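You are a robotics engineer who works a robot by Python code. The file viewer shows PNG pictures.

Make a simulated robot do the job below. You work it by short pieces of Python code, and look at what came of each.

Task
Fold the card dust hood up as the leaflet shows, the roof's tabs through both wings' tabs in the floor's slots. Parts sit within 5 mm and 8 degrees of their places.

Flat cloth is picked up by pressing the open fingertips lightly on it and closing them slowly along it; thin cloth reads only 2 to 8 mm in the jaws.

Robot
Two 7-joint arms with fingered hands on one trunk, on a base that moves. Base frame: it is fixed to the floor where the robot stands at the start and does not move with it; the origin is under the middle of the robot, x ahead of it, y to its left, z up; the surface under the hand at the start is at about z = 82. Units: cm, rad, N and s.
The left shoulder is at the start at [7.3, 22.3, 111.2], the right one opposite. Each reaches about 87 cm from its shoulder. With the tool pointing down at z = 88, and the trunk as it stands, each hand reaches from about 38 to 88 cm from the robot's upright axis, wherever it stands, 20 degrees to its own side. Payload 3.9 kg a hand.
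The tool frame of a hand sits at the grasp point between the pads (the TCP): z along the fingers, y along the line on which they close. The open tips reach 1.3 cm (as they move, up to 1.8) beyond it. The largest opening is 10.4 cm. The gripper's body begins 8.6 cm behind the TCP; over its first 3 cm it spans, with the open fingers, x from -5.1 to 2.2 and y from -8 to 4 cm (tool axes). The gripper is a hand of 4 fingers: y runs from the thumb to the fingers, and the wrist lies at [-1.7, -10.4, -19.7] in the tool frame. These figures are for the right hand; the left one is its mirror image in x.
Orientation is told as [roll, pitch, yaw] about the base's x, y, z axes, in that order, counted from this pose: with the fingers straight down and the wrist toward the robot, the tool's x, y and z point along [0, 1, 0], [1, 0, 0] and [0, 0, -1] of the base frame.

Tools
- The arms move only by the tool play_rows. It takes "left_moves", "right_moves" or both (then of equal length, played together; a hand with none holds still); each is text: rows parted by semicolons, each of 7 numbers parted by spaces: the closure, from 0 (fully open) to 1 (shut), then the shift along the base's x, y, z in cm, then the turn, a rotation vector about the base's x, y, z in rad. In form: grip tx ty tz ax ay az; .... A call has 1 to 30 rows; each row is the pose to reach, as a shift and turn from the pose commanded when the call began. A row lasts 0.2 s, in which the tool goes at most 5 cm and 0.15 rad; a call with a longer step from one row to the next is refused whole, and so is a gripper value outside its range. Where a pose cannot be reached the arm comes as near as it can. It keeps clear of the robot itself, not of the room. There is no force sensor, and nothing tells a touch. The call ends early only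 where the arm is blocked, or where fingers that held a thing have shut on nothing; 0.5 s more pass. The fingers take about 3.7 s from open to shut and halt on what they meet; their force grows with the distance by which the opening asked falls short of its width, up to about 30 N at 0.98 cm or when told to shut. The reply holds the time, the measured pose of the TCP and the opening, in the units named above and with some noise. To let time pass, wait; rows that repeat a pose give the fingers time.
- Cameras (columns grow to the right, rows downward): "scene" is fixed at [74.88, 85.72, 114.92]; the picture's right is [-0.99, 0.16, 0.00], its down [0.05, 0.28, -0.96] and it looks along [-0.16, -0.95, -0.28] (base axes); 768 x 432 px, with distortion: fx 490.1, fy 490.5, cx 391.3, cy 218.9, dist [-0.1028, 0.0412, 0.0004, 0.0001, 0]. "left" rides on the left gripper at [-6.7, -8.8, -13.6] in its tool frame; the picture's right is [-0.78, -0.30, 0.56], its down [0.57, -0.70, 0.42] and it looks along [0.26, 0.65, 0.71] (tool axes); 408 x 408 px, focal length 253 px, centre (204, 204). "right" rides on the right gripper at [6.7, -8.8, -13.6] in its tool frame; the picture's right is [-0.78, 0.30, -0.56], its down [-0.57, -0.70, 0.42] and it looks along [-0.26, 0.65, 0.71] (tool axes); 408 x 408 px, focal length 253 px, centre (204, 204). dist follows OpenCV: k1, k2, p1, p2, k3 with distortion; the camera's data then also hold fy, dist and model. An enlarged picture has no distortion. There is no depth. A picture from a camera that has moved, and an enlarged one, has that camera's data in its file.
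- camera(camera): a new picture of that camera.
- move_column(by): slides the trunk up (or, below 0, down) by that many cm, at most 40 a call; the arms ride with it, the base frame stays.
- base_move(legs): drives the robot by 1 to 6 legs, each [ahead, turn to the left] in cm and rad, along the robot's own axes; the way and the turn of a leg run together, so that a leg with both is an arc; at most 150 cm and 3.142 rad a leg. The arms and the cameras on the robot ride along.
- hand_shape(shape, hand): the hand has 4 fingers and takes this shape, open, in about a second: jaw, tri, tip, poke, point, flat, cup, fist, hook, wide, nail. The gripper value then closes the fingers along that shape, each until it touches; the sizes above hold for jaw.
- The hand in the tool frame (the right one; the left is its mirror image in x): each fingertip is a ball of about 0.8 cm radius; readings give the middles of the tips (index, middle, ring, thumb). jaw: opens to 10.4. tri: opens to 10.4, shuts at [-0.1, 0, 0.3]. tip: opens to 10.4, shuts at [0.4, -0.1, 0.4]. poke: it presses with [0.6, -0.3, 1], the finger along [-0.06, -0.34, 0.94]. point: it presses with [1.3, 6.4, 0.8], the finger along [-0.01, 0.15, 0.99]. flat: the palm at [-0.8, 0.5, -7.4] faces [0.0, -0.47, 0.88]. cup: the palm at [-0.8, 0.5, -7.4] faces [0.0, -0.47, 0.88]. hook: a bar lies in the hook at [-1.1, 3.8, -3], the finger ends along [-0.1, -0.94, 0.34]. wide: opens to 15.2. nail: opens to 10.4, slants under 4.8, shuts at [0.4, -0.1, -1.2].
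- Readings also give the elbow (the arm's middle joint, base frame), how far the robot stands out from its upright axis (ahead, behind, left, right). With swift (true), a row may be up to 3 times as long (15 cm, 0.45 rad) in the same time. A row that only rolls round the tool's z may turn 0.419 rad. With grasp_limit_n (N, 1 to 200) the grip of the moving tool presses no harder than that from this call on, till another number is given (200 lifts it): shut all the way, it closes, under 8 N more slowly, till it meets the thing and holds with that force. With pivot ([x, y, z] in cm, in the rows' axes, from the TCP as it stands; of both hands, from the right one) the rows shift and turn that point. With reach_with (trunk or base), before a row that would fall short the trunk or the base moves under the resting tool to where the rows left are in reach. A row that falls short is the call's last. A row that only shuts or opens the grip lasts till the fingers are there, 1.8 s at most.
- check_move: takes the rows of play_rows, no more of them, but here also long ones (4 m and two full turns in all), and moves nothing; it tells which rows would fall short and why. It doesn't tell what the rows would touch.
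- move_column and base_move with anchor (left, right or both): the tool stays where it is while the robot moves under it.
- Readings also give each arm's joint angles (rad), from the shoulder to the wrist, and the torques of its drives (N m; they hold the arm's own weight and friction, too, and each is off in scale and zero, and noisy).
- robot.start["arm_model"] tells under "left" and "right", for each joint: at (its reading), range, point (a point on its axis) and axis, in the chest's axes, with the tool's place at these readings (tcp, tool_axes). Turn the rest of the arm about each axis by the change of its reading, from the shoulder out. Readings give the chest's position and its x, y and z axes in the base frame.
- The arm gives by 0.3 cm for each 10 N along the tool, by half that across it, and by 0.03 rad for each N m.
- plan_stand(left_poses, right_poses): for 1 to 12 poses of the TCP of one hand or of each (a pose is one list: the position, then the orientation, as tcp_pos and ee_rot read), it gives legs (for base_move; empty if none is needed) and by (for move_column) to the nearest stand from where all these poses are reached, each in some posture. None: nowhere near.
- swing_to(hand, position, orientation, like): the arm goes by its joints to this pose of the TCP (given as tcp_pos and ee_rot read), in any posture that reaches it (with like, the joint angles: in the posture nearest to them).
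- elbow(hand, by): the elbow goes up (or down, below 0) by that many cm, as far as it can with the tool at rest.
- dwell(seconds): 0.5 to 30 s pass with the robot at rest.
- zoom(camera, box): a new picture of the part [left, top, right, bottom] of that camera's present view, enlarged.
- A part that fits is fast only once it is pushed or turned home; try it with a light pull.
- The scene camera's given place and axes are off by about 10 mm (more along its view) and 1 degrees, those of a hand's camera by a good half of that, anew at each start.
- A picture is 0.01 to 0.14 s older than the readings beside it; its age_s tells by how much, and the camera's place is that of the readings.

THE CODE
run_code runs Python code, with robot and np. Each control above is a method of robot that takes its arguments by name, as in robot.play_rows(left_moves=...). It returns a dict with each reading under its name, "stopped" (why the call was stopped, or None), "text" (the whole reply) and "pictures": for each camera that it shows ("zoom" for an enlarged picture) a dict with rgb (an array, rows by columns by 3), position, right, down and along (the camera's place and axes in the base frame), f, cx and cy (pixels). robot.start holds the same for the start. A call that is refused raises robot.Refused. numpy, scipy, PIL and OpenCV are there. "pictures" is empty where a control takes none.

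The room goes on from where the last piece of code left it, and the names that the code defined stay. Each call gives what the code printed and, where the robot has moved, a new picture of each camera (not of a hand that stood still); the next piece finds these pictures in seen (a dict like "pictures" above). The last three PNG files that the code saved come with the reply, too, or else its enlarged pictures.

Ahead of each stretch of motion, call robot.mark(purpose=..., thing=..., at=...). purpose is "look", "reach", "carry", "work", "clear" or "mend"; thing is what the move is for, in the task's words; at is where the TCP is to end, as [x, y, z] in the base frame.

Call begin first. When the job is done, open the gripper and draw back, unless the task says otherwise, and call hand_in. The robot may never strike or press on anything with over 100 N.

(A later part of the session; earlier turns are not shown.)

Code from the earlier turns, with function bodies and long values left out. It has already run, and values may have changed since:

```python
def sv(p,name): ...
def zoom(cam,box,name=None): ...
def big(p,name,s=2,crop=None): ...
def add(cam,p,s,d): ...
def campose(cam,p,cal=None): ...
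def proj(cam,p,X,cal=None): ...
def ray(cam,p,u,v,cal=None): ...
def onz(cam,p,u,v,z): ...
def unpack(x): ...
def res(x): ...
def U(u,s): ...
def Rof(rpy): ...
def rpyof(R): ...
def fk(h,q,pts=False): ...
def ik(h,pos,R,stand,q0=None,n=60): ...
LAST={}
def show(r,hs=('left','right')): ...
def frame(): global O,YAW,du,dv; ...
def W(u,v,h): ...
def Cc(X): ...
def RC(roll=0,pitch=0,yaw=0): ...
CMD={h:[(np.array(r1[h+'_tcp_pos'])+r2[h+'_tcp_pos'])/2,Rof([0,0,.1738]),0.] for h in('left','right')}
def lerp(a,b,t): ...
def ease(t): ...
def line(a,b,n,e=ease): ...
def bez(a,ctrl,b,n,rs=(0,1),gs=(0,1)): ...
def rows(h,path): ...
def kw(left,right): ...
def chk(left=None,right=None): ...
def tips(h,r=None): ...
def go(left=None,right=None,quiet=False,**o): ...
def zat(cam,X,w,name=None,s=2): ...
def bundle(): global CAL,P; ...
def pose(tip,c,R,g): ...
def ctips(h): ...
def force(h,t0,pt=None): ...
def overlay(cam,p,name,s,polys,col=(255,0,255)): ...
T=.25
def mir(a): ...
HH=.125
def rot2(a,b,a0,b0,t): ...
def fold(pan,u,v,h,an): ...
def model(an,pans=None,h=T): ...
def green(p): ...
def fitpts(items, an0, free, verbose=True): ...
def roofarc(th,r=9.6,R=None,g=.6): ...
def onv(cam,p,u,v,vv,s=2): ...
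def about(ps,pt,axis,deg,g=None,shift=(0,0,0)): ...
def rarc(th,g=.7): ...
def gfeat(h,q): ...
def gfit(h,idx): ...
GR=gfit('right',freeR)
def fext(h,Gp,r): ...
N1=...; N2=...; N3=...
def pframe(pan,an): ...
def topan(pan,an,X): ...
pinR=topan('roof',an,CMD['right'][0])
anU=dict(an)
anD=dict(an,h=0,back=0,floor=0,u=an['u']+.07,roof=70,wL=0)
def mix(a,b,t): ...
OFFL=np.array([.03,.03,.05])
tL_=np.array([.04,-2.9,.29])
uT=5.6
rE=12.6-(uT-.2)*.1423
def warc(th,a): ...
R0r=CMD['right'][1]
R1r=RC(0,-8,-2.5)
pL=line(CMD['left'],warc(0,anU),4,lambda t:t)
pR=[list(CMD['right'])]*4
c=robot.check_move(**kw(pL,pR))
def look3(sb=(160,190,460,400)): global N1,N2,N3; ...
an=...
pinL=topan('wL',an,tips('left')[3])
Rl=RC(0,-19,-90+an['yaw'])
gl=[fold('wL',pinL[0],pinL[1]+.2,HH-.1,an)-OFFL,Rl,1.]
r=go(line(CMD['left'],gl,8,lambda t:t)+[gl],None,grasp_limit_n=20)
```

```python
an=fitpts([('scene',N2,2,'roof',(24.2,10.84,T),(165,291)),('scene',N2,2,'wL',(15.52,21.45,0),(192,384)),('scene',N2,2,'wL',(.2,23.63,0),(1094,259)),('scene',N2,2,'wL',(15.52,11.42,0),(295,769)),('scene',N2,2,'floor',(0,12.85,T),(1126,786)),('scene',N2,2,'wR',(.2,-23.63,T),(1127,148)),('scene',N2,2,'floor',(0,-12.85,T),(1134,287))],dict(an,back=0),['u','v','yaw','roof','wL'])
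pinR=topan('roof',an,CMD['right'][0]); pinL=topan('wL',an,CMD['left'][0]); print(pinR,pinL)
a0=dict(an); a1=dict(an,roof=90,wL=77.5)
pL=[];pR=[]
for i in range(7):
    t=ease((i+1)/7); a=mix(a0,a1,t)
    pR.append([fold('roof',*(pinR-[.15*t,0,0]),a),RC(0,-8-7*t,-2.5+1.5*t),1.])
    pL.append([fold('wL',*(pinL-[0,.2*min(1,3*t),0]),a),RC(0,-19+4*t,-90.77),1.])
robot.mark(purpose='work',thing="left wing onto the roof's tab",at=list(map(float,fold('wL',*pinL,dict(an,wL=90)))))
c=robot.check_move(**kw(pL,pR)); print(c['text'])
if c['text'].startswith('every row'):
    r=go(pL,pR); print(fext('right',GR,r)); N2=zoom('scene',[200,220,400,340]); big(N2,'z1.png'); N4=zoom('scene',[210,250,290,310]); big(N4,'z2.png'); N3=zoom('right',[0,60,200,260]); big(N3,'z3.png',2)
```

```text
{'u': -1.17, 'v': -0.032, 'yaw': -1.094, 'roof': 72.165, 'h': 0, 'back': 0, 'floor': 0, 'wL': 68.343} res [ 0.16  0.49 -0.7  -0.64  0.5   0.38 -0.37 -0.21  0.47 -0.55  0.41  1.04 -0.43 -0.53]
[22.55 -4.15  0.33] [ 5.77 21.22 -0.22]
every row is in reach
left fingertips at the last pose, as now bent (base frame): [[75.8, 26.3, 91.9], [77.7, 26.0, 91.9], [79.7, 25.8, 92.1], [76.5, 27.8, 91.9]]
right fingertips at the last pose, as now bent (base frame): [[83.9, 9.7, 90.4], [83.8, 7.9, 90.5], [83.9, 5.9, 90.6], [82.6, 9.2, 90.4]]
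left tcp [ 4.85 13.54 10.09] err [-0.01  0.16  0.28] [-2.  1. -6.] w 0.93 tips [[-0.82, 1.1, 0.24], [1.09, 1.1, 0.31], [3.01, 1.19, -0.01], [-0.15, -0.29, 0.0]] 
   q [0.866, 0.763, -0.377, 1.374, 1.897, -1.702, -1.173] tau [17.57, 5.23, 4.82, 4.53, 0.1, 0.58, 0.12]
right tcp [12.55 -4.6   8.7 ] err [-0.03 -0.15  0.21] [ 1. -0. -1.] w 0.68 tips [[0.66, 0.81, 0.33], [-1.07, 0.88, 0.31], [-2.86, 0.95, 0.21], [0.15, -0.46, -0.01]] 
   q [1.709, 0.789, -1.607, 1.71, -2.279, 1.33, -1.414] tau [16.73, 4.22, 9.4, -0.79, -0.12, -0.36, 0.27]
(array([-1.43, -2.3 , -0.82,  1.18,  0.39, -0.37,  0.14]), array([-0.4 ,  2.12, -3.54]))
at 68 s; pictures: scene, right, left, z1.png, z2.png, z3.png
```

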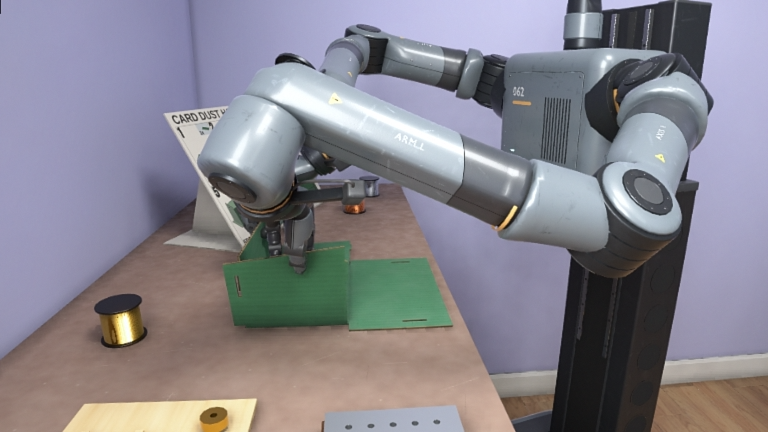

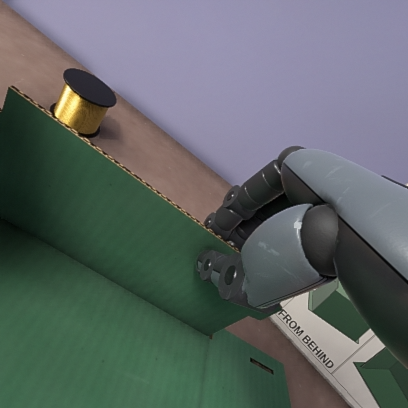

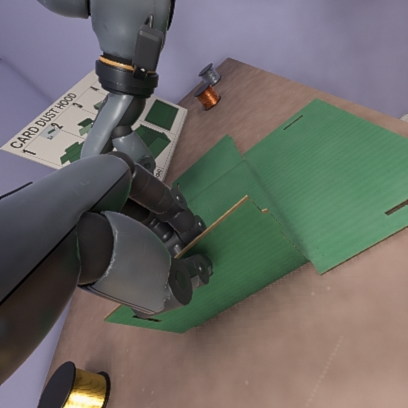

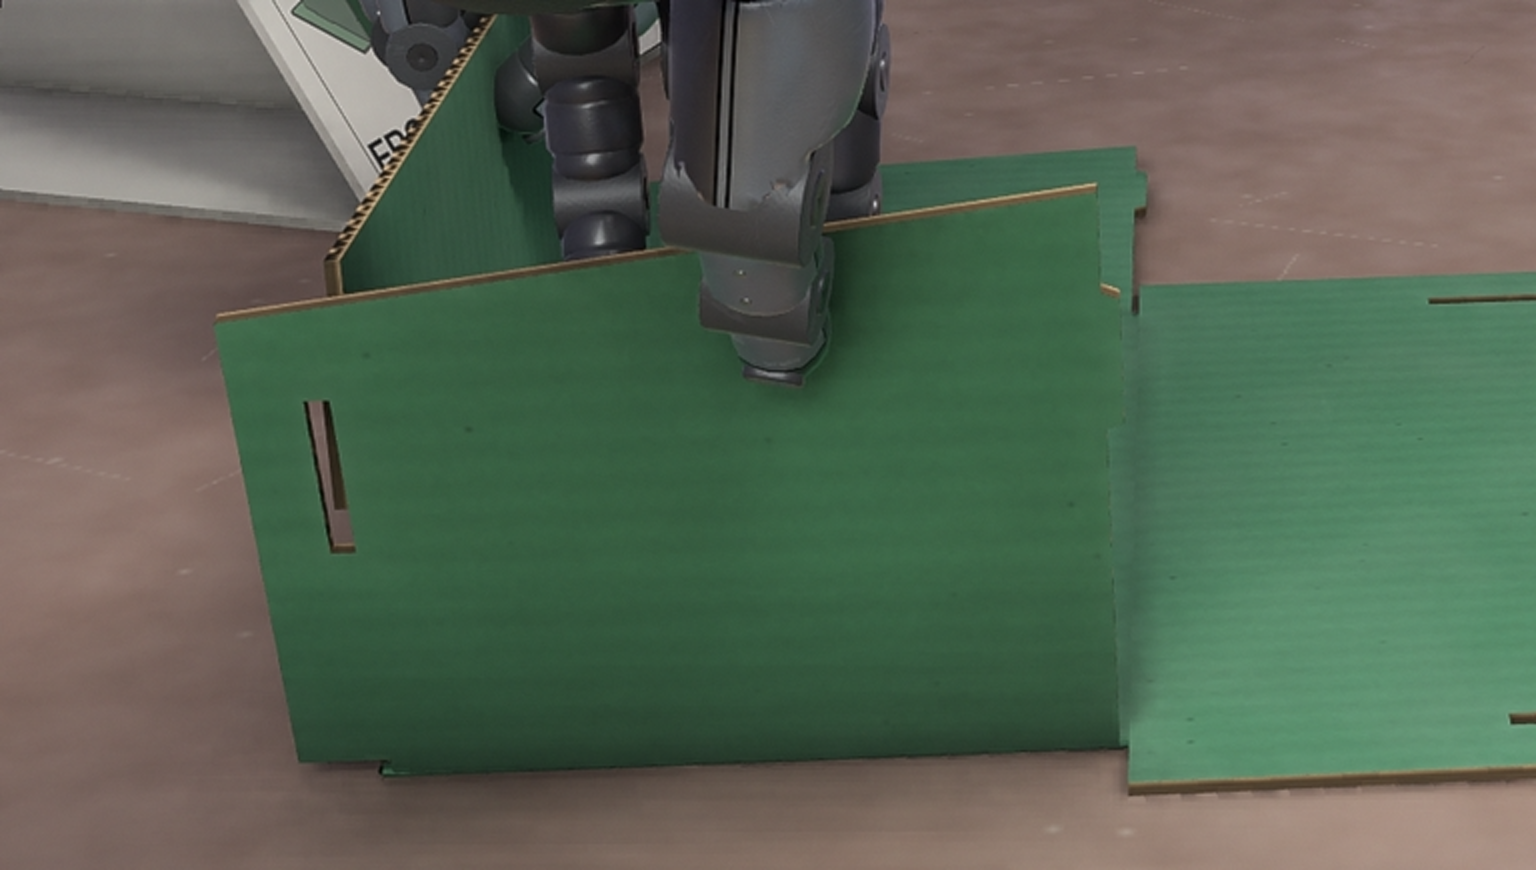

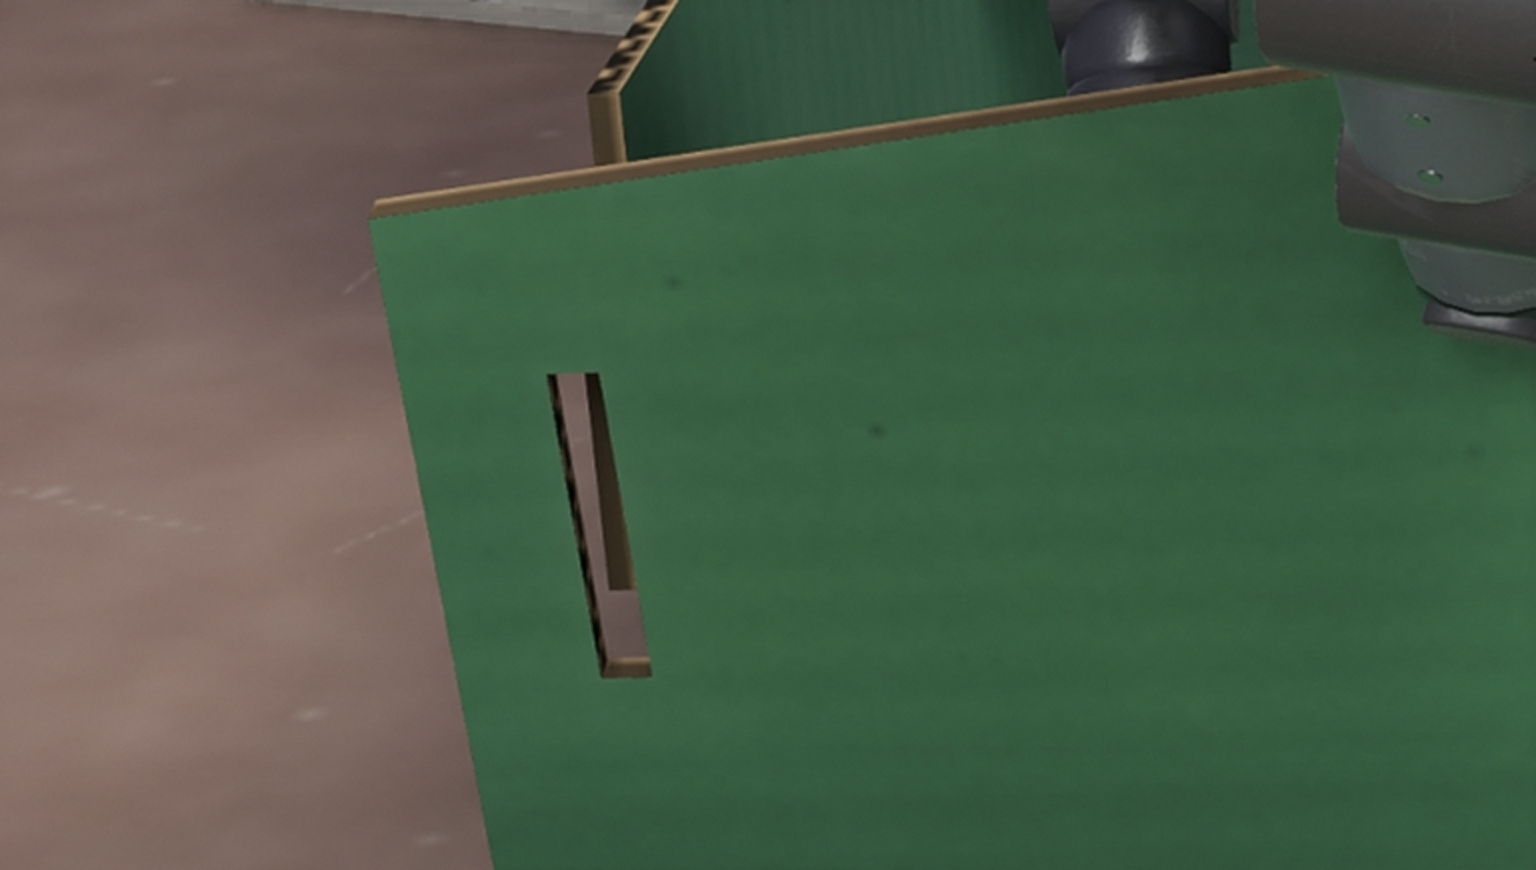

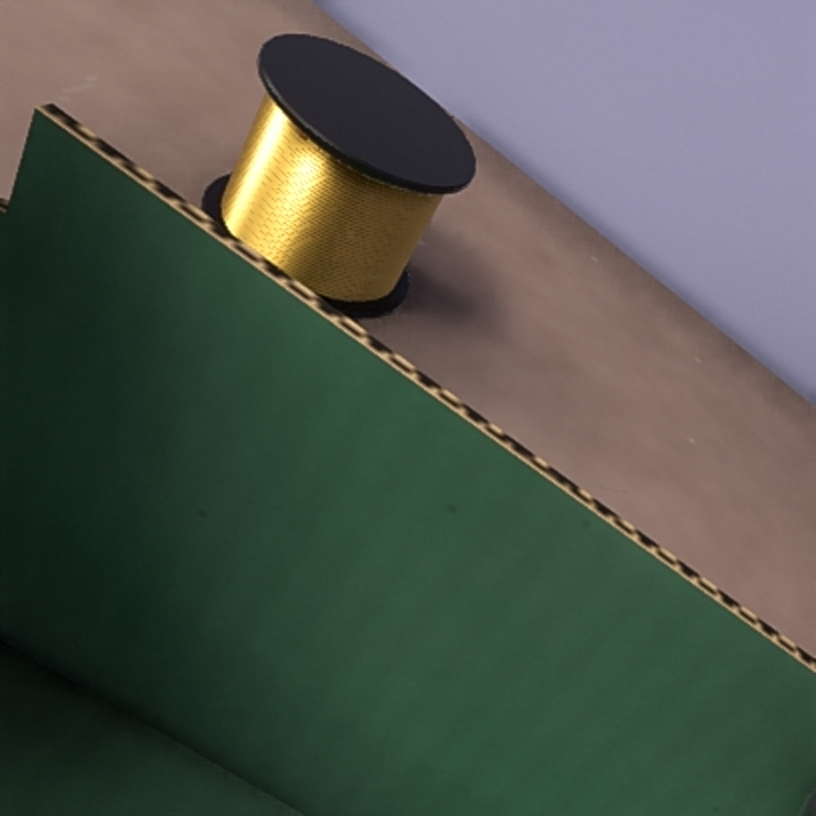

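```python
an=fitpts([('scene',N4,2,'roof',(24.2,10.84,T),(620,92)),('scene',N4,2,'roof',(24.2,10.84,0),(588,94)),('scene',N4,2,'roof',(19.81,11.91,0),(609,590)),('scene',N4,2,'wL',(15.52,21.45,0),(370,219)),('scene',N4,2,'wL',(14.235,19.7,0),(546,374)),('scene',N4,2,'wL',(13.81,19.7,0),(599,372)),('scene',N4,2,'wL',(14.235,16.32,0),(601,678)),('scene',N4,2,'wL',(13.81,16.32,0),(653,677)),('scene',N2,2,'wL',(.2,23.63,0),(1097,192)),('scene',N2,2,'wL',(15.52,11.42,0),(299,762)),('scene',N2,2,'floor',(0,12.85,T),(1129,785)),('scene',N2,2,'wR',(.2,-23.63,T),(1136,146)),('scene',N2,2,'floor',(0,-12.85,T),(1140,286))],an,['u','v','yaw','roof','wL'])
print([topan('wL',an,fold('roof',u,11.91,HH,an)) for u in(19.81,22.19)])
```

```text
{'u': -1.274, 'v': -0.085, 'yaw': -1.416, 'roof': 89.468, 'h': 0, 'back': 0, 'floor': 0, 'wL': 76.64} res [-1.29  0.88  0.67  0.39  1.13 -0.5  -0.98 -1.27  1.26  0.63 -0.68  0.88  1.12 -0.15 -0.98 -0.45 -0.05  0.24 -0.19 -0.08 -0.21 -0.82  0.04  1.6  -0.02 -0.52]
[array([14.08, 16.86,  0.6 ]), array([14.11, 19.17,  1.15])]
at 68 s; pictures: none, as the robot has not moved
```

```python
pinR=topan('roof',an,CMD['right'][0]); pinL=topan('wL',an,CMD['left'][0])
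pR=[[fold('roof',*pinR,dict(an,roof=90.15)),CMD['right'][1],1.]]
pL=[[fold('wL',*pinL,dict(an,wL=th)),RC(0,-15+.5*(th-76.6),-91.0),1.] for th in (77.5,79,80.5,82,83.5,85,86.5)]
r=go(pL,pR); print(fext('right',GR,r)); N2=zoom('scene',[200,220,400,340]); big(N2,'z1.png'); N4=zoom('scene',[210,250,290,310]); big(N4,'z2.png'); N1=zoom('left',[100,270,190,360]); big(N1,'z3.png',2)
```

```text
left tcp [ 4.86 11.7  10.46] err [0.05 0.01 0.35] [-2. -8. -6.] w 0.87 tips [[-0.82, 1.11, 0.31], [1.09, 1.1, 0.31], [2.9, 1.18, 0.17], [-0.1, -0.27, -0.08]] 
   q [0.887, 0.777, -0.436, 1.463, 1.854, -1.665, -1.105] tau [15.39, 6.1, 4.44, 4.26, -0.09, 0.17, 0.19]
right tcp [12.42 -4.5   8.89] err [-0.06 -0.05  0.4 ] [ 1. -0. -1.] w 0.68 tips [[0.66, 0.81, 0.33], [-1.07, 0.88, 0.31], [-2.86, 0.95, 0.21], [0.15, -0.46, -0.01]] 
   q [1.71, 0.789, -1.606, 1.714, -2.279, 1.333, -1.414] tau [16.49, 4.65, 9.73, -0.45, 0.03, -0.37, 0.12]
(array([-1.64, -1.87, -0.49,  1.52,  0.55, -0.38, -0.01]), array([-1.4 ,  1.52, -3.12]))
at 70 s; pictures: scene, left, z1.png, z2.png, z3.png
```

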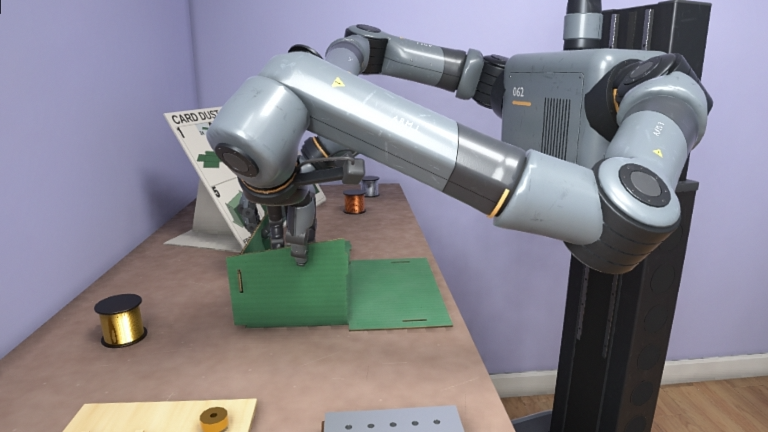

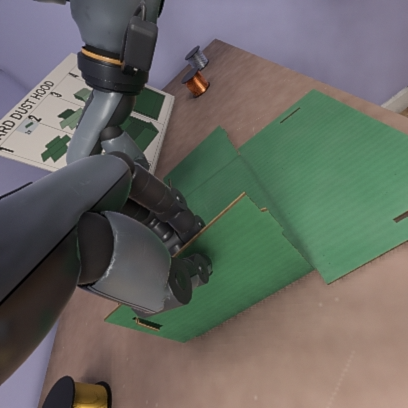

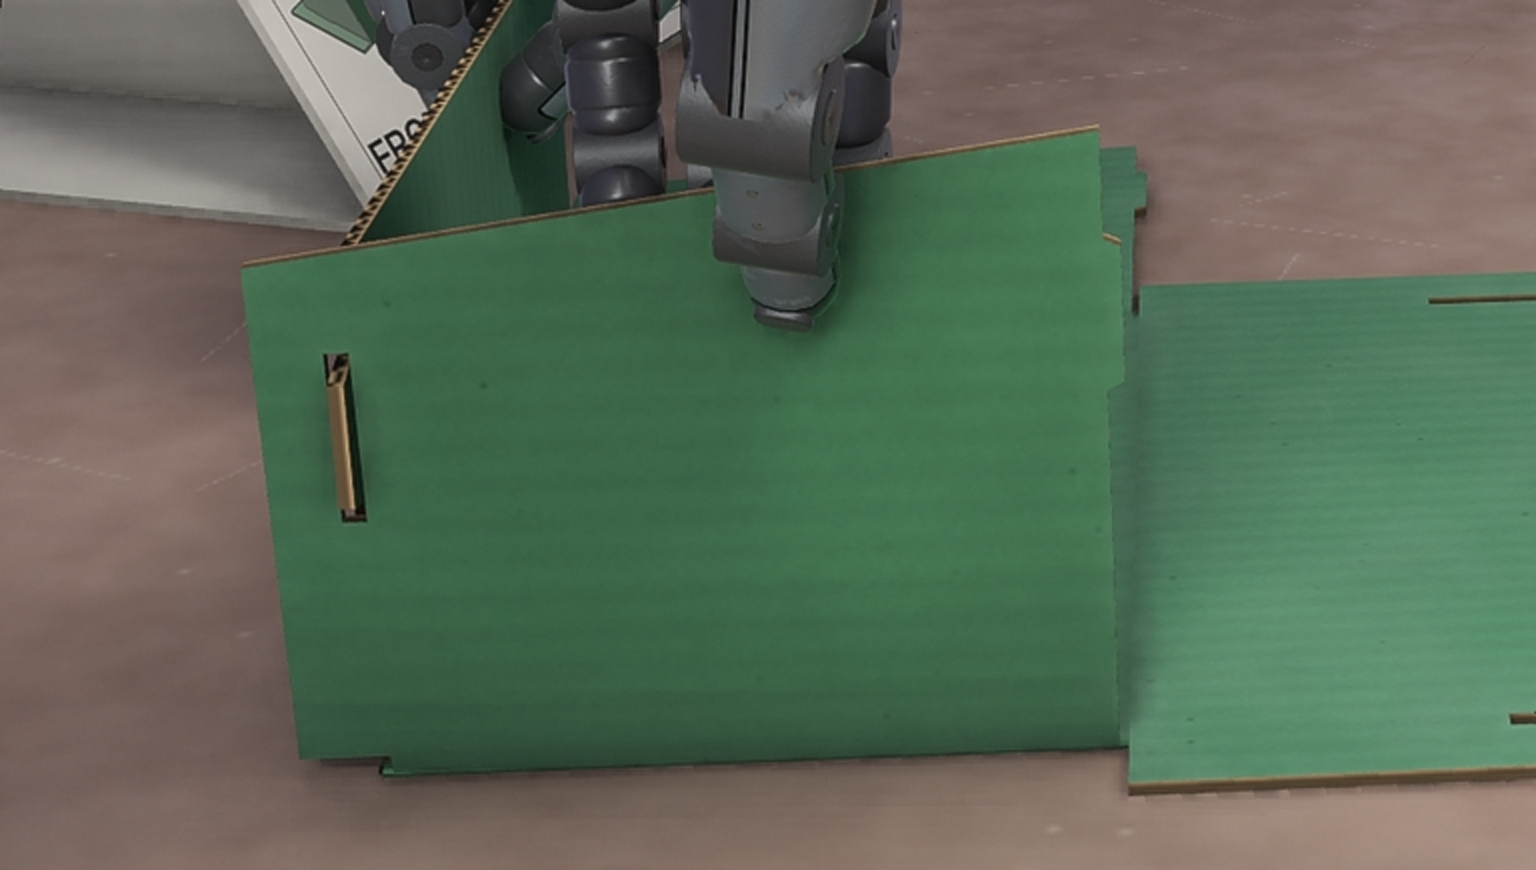

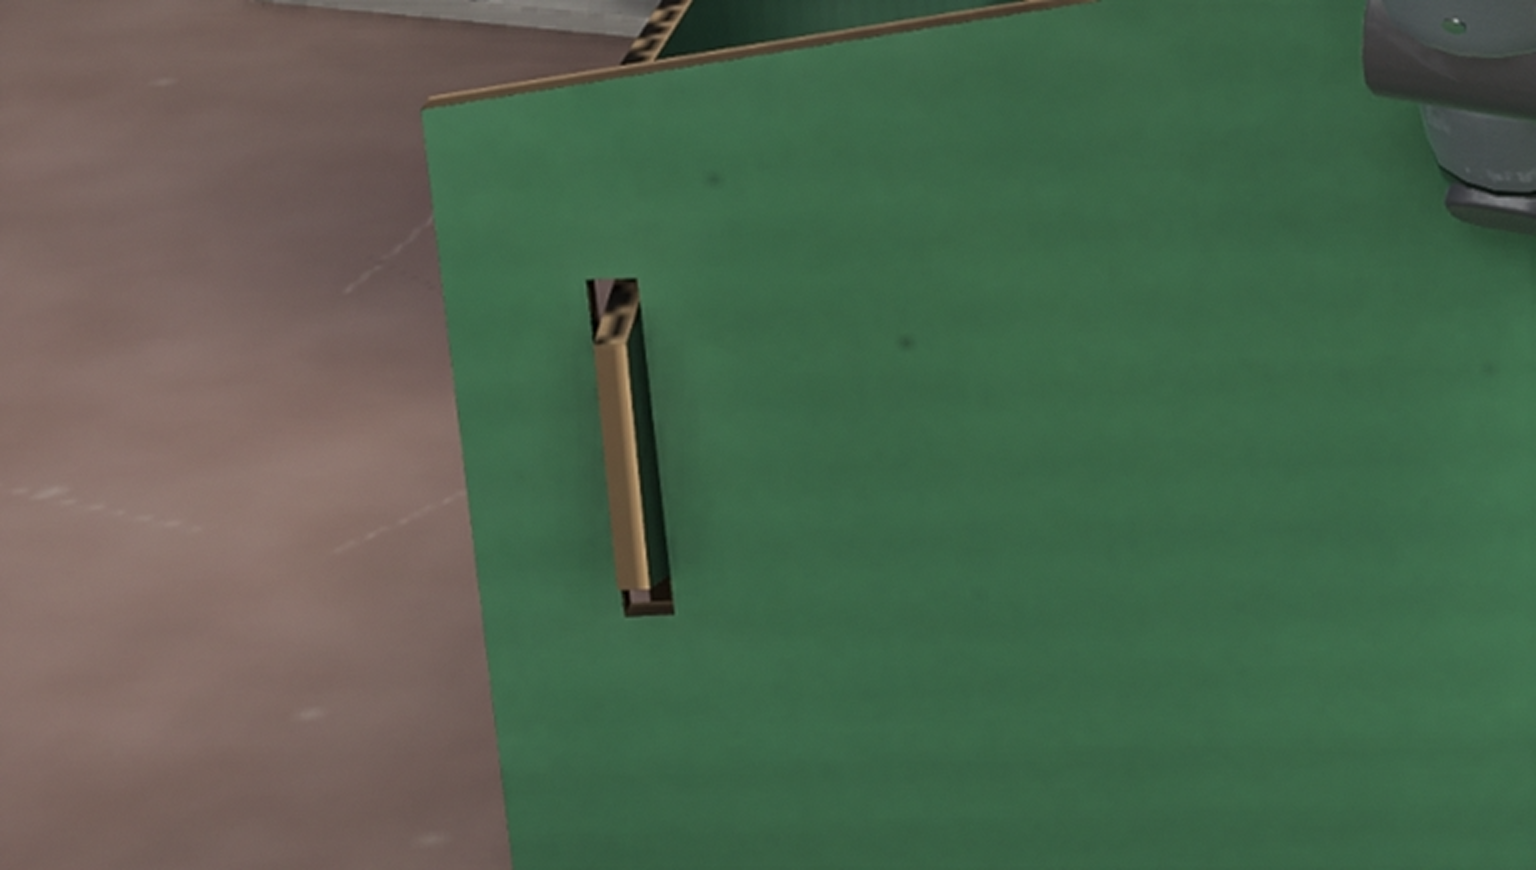

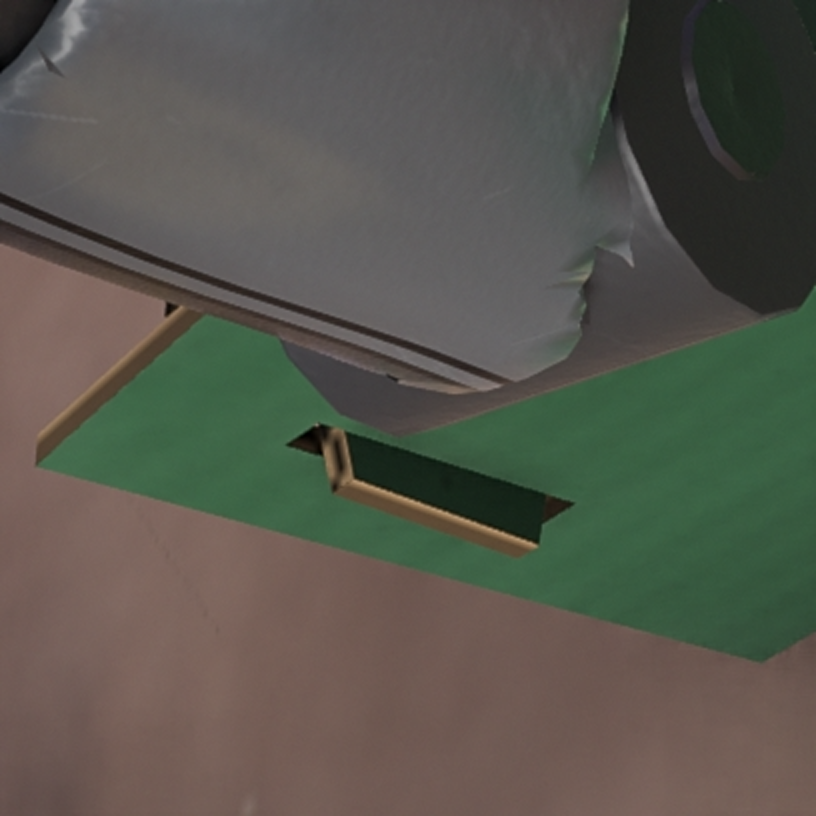

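```python
an=fitpts([('scene',N4,2,'roof',(22.19,11.91,0),(594,345)),('scene',N4,2,'roof',(19.81,11.91,0),(617,590)),('scene',N4,2,'roof',(19.81,11.91,T),(649,589)),('scene',N4,2,'wL',(15.52,21.45,0),(422,109)),('scene',N4,2,'wL',(14.235,19.7,0),(586,280)),('scene',N4,2,'wL',(13.81,19.7,0),(637,278)),('scene',N4,2,'wL',(14.235,16.32,0),(624,616)),('scene',N4,2,'wL',(13.81,16.32,0),(675,614)),('scene',N2,2,'wL',(.2,23.63,0),(1099,129)),('scene',N2,2,'wL',(15.52,11.42,0),(300,759)),('scene',N2,2,'floor',(0,12.85,T),(1129,785)),('scene',N2,2,'wR',(.2,-23.63,T),(1136,146)),('scene',N2,2,'floor',(0,-12.85,T),(1140,286))],an,['u','v','yaw','roof','wL'])
tl=np.array(LAST['left_joint torques'])
pL=[[fold('wL',*pinL,dict(an,wL=th)),RC(0,-15+.5*(min(th,90)-76.6),-91.0),1.] for th in (88,89.5,91,92.5,93.5)]
r=go(pL,None); print(fext('right',GR,r),force('left',tl)); N2=zoom('scene',[200,220,400,340]); big(N2,'z1.png'); N4=zoom('scene',[210,250,290,310]); big(N4,'z2.png'); N1=zoom('left',[100,270,190,360]); big(N1,'z3.png',2)
```

```text
{'u': -1.274, 'v': -0.076, 'yaw': -1.401, 'roof': 90.103, 'h': 0, 'back': 0, 'floor': 0, 'wL': 87.35} res [ 0.39  0.71  0.73 -0.4  -1.26 -0.34 -0.38 -1.33  1.06  0.3  -0.46  0.59  1.06  0.08 -0.88  0.3   0.04  0.8  -0.34 -0.11 -0.12 -0.7  -0.07  1.66 -0.08 -0.46]
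left tcp [ 4.68 10.89 10.47] err [-0.1   0.42  0.33] [ 1. -4.  1.] w 0.81 tips [[-0.78, 0.99, 0.36], [1.02, 0.96, 0.27], [2.97, 1.14, 0.09], [-0.23, -0.38, 0.03]] 
   q [0.888, 0.775, -0.454, 1.508, 1.826, -1.651, -1.061] tau [17.08, 2.38, 5.1, 5.79, 1.27, 1.28, 0.15]
right tcp [12.45 -4.55  8.89] err [-0.03 -0.1   0.4 ] [-4. -4. -4.] w 0.68 tips [[0.66, 0.81, 0.33], [-1.07, 0.88, 0.31], [-2.86, 0.95, 0.21], [0.15, -0.46, -0.01]] 
   q [1.71, 0.792, -1.607, 1.714, -2.279, 1.333, -1.414] tau [16.99, 2.86, 11.1, -0.06, 0.05, -1.32, 0.29]
(array([-1.15, -3.65,  0.88,  1.92,  0.57, -1.33,  0.16]), array([-1.28,  5.94, -3.68])) [ 1.74 -6.98  1.92]
at 71 s; pictures: scene, left, z1.png, z2.png, z3.png
```

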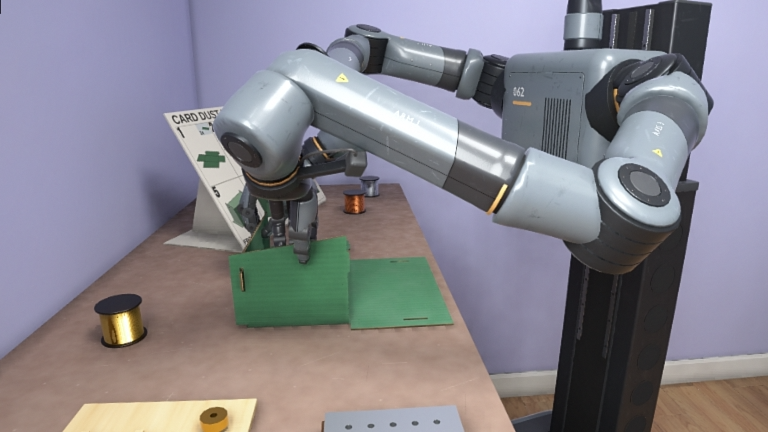

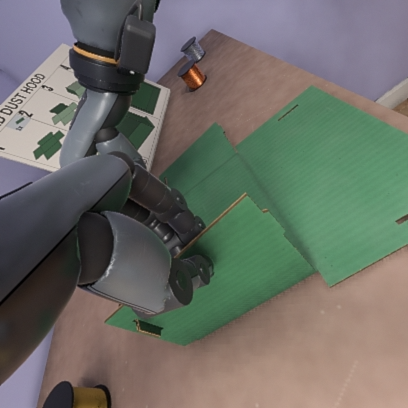

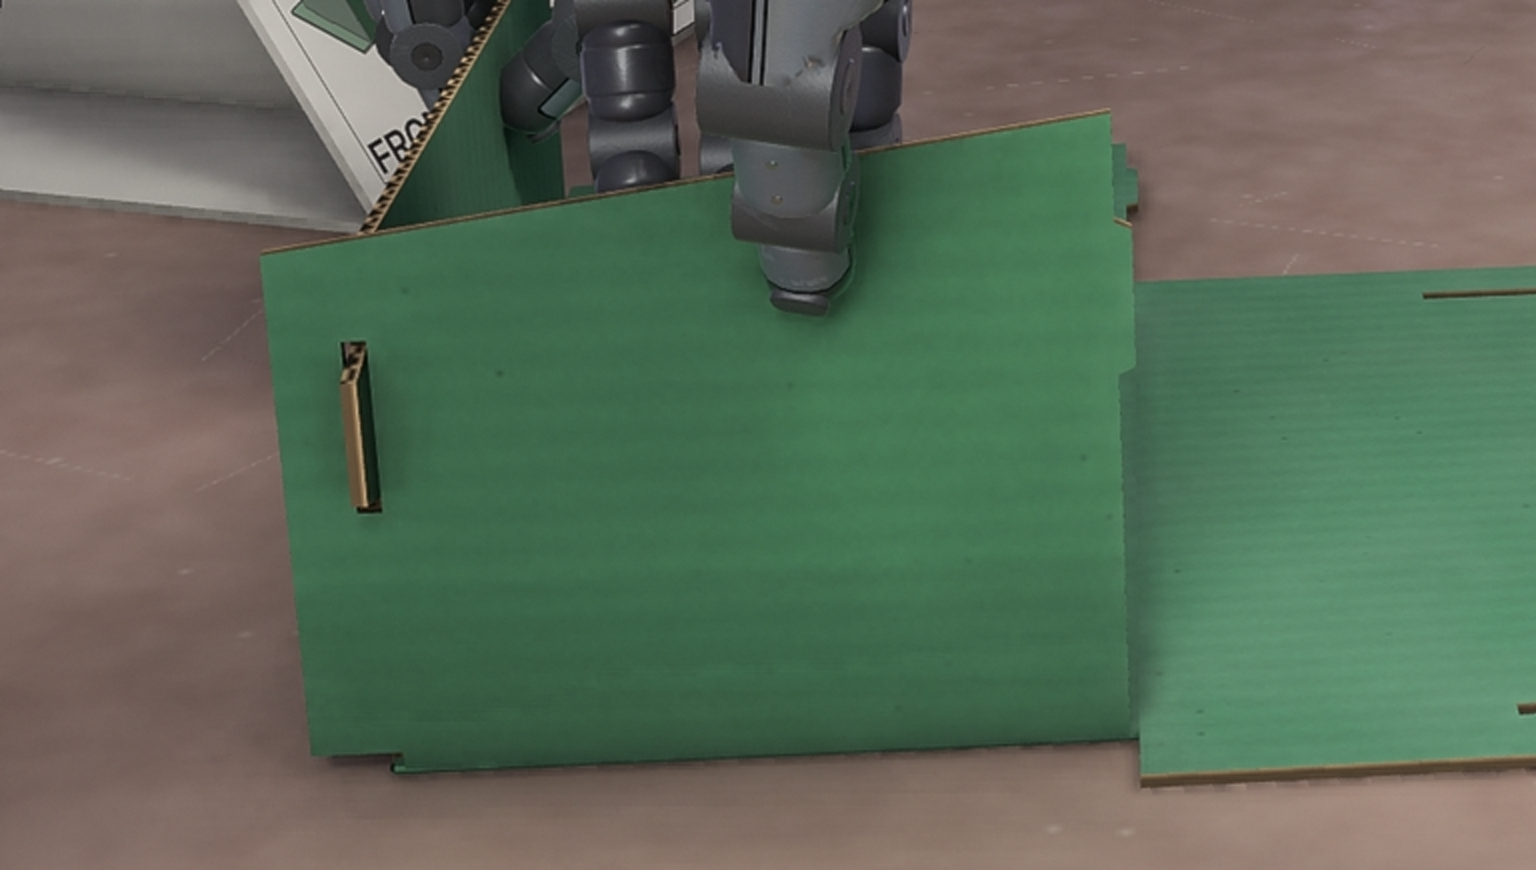

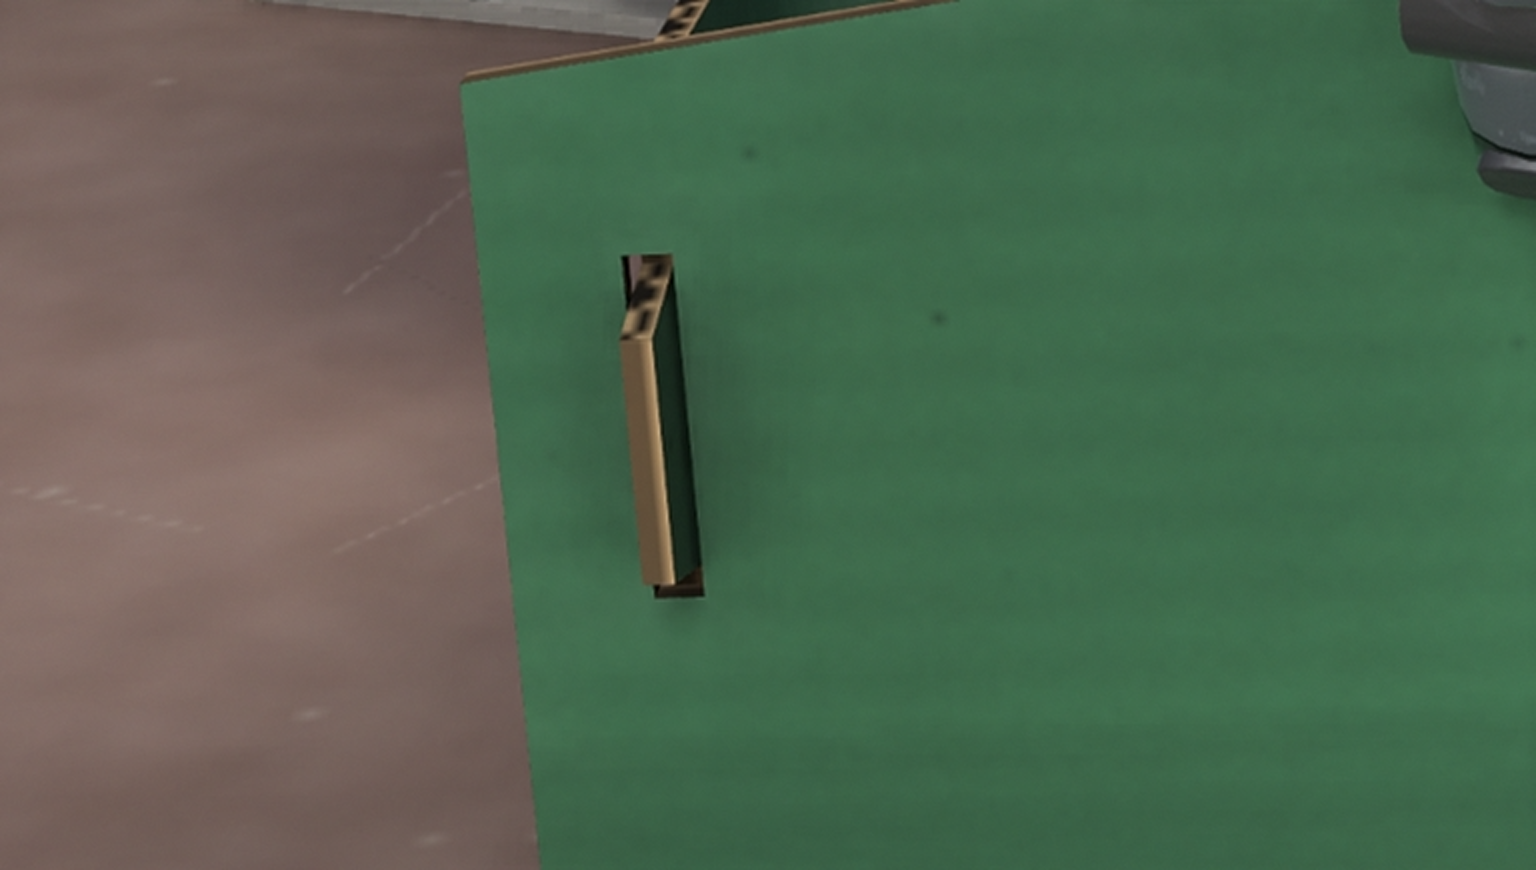

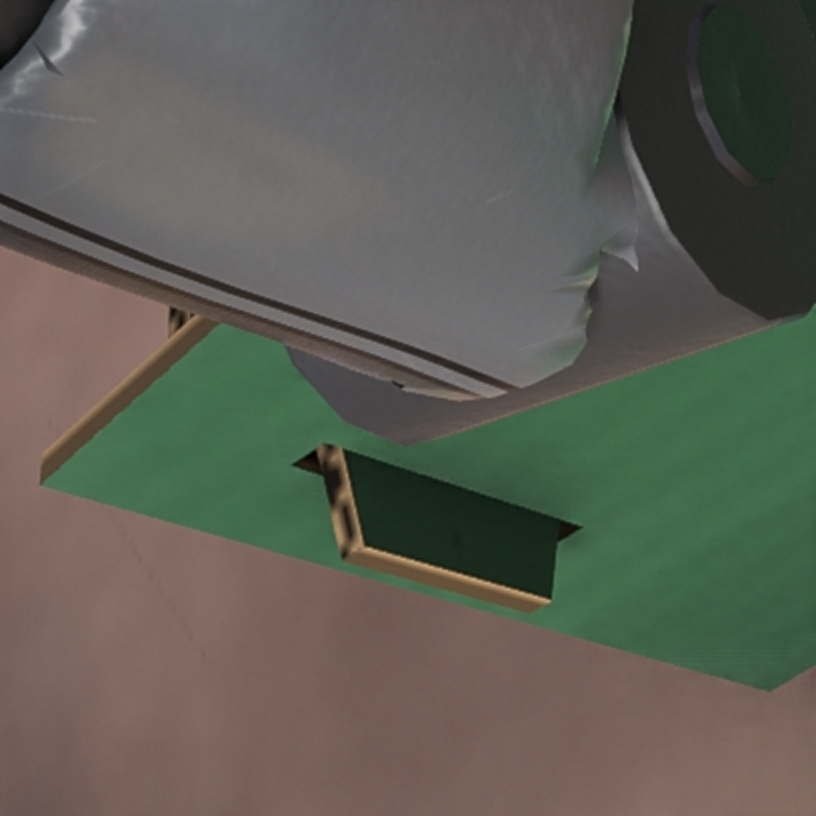

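```python
anP=fitpts([('scene',N4,2,'roof',(22.19,11.91,0),(620,340)),('scene',N4,2,'roof',(19.81,11.91,0),(643,586)),('scene',N4,2,'roof',(19.81,11.91,T),(675,585)),('scene',N4,2,'wL',(15.52,21.45,0),(460,85)),('scene',N4,2,'wL',(14.235,19.7,0),(621,256)),('scene',N4,2,'wL',(13.81,19.7,0),(672,254)),('scene',N4,2,'wL',(14.235,16.32,0),(654,598)),('scene',N4,2,'wL',(13.81,16.32,0),(705,596)),('scene',N2,2,'wL',(.2,23.63,0),(1110,113)),('scene',N2,2,'wL',(15.52,11.42,0),(311,756)),('scene',N2,2,'floor',(0,12.85,T),(1141,776)),('scene',N2,2,'wR',(.2,-23.63,T),(1127,143))],an,['u','v','yaw','roof','wL'])
N1p=N1
pL=[[fold('wL',*pinL,dict(an,wL=th)),CMD['left'][1],1.] for th in (92,90,88.3,87.5)]
r=go(pL,None); print(fext('right',GR,r),force('left',tl)); N2=zoom('scene',[200,220,400,340]); big(N2,'z1.png'); N4=zoom('scene',[210,250,290,310]); big(N4,'z2.png'); N1=zoom('left',[100,270,190,360]); big(N1,'z3.png',2)
```

```text
{'u': -1.325, 'v': -0.352, 'yaw': -0.626, 'roof': 90.138, 'h': 0, 'back': 0, 'floor': 0, 'wL': 90.116} res [ 0.52  0.95  0.62 -0.82 -1.36 -0.83 -0.22 -1.84  0.95  0.65 -0.69  0.83  1.07  0.25 -0.94  0.35  0.4   0.39  0.05 -0.11 -0.17 -0.14 -0.33  1.75]
left tcp [ 4.84 11.45 10.39] err [ 0.04 -0.08  0.27] [-2. -6. -3.] w 0.81 tips [[-0.78, 0.99, 0.36], [1.07, 1.03, 0.31], [2.97, 1.1, 0.15], [-0.2, -0.34, -0.04]] 
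   q [0.89, 0.778, -0.447, 1.485, 1.833, -1.663, -1.086] tau [16.59, 5.36, 5.3, 3.18, -0.43, 0.54, 0.19]
right tcp [12.38 -4.53  8.89] err [-0.09 -0.08  0.4 ] [ 1.  1. -2.] w 0.68 tips [[0.66, 0.81, 0.33], [-1.07, 0.88, 0.31], [-2.86, 0.95, 0.21], [0.15, -0.46, -0.01]] 
   q [1.71, 0.789, -1.606, 1.714, -2.279, 1.332, -1.414] tau [16.86, 4.74, 9.95, -0.45, -0.06, -0.41, 0.23]
(array([-1.27, -1.78, -0.27,  1.52,  0.45, -0.42,  0.1 ]), array([-1.1 ,  1.94, -2.63])) [2.29 0.72 0.77]
at 72 s; pictures: scene, left, z1.png, z2.png, z3.png
```

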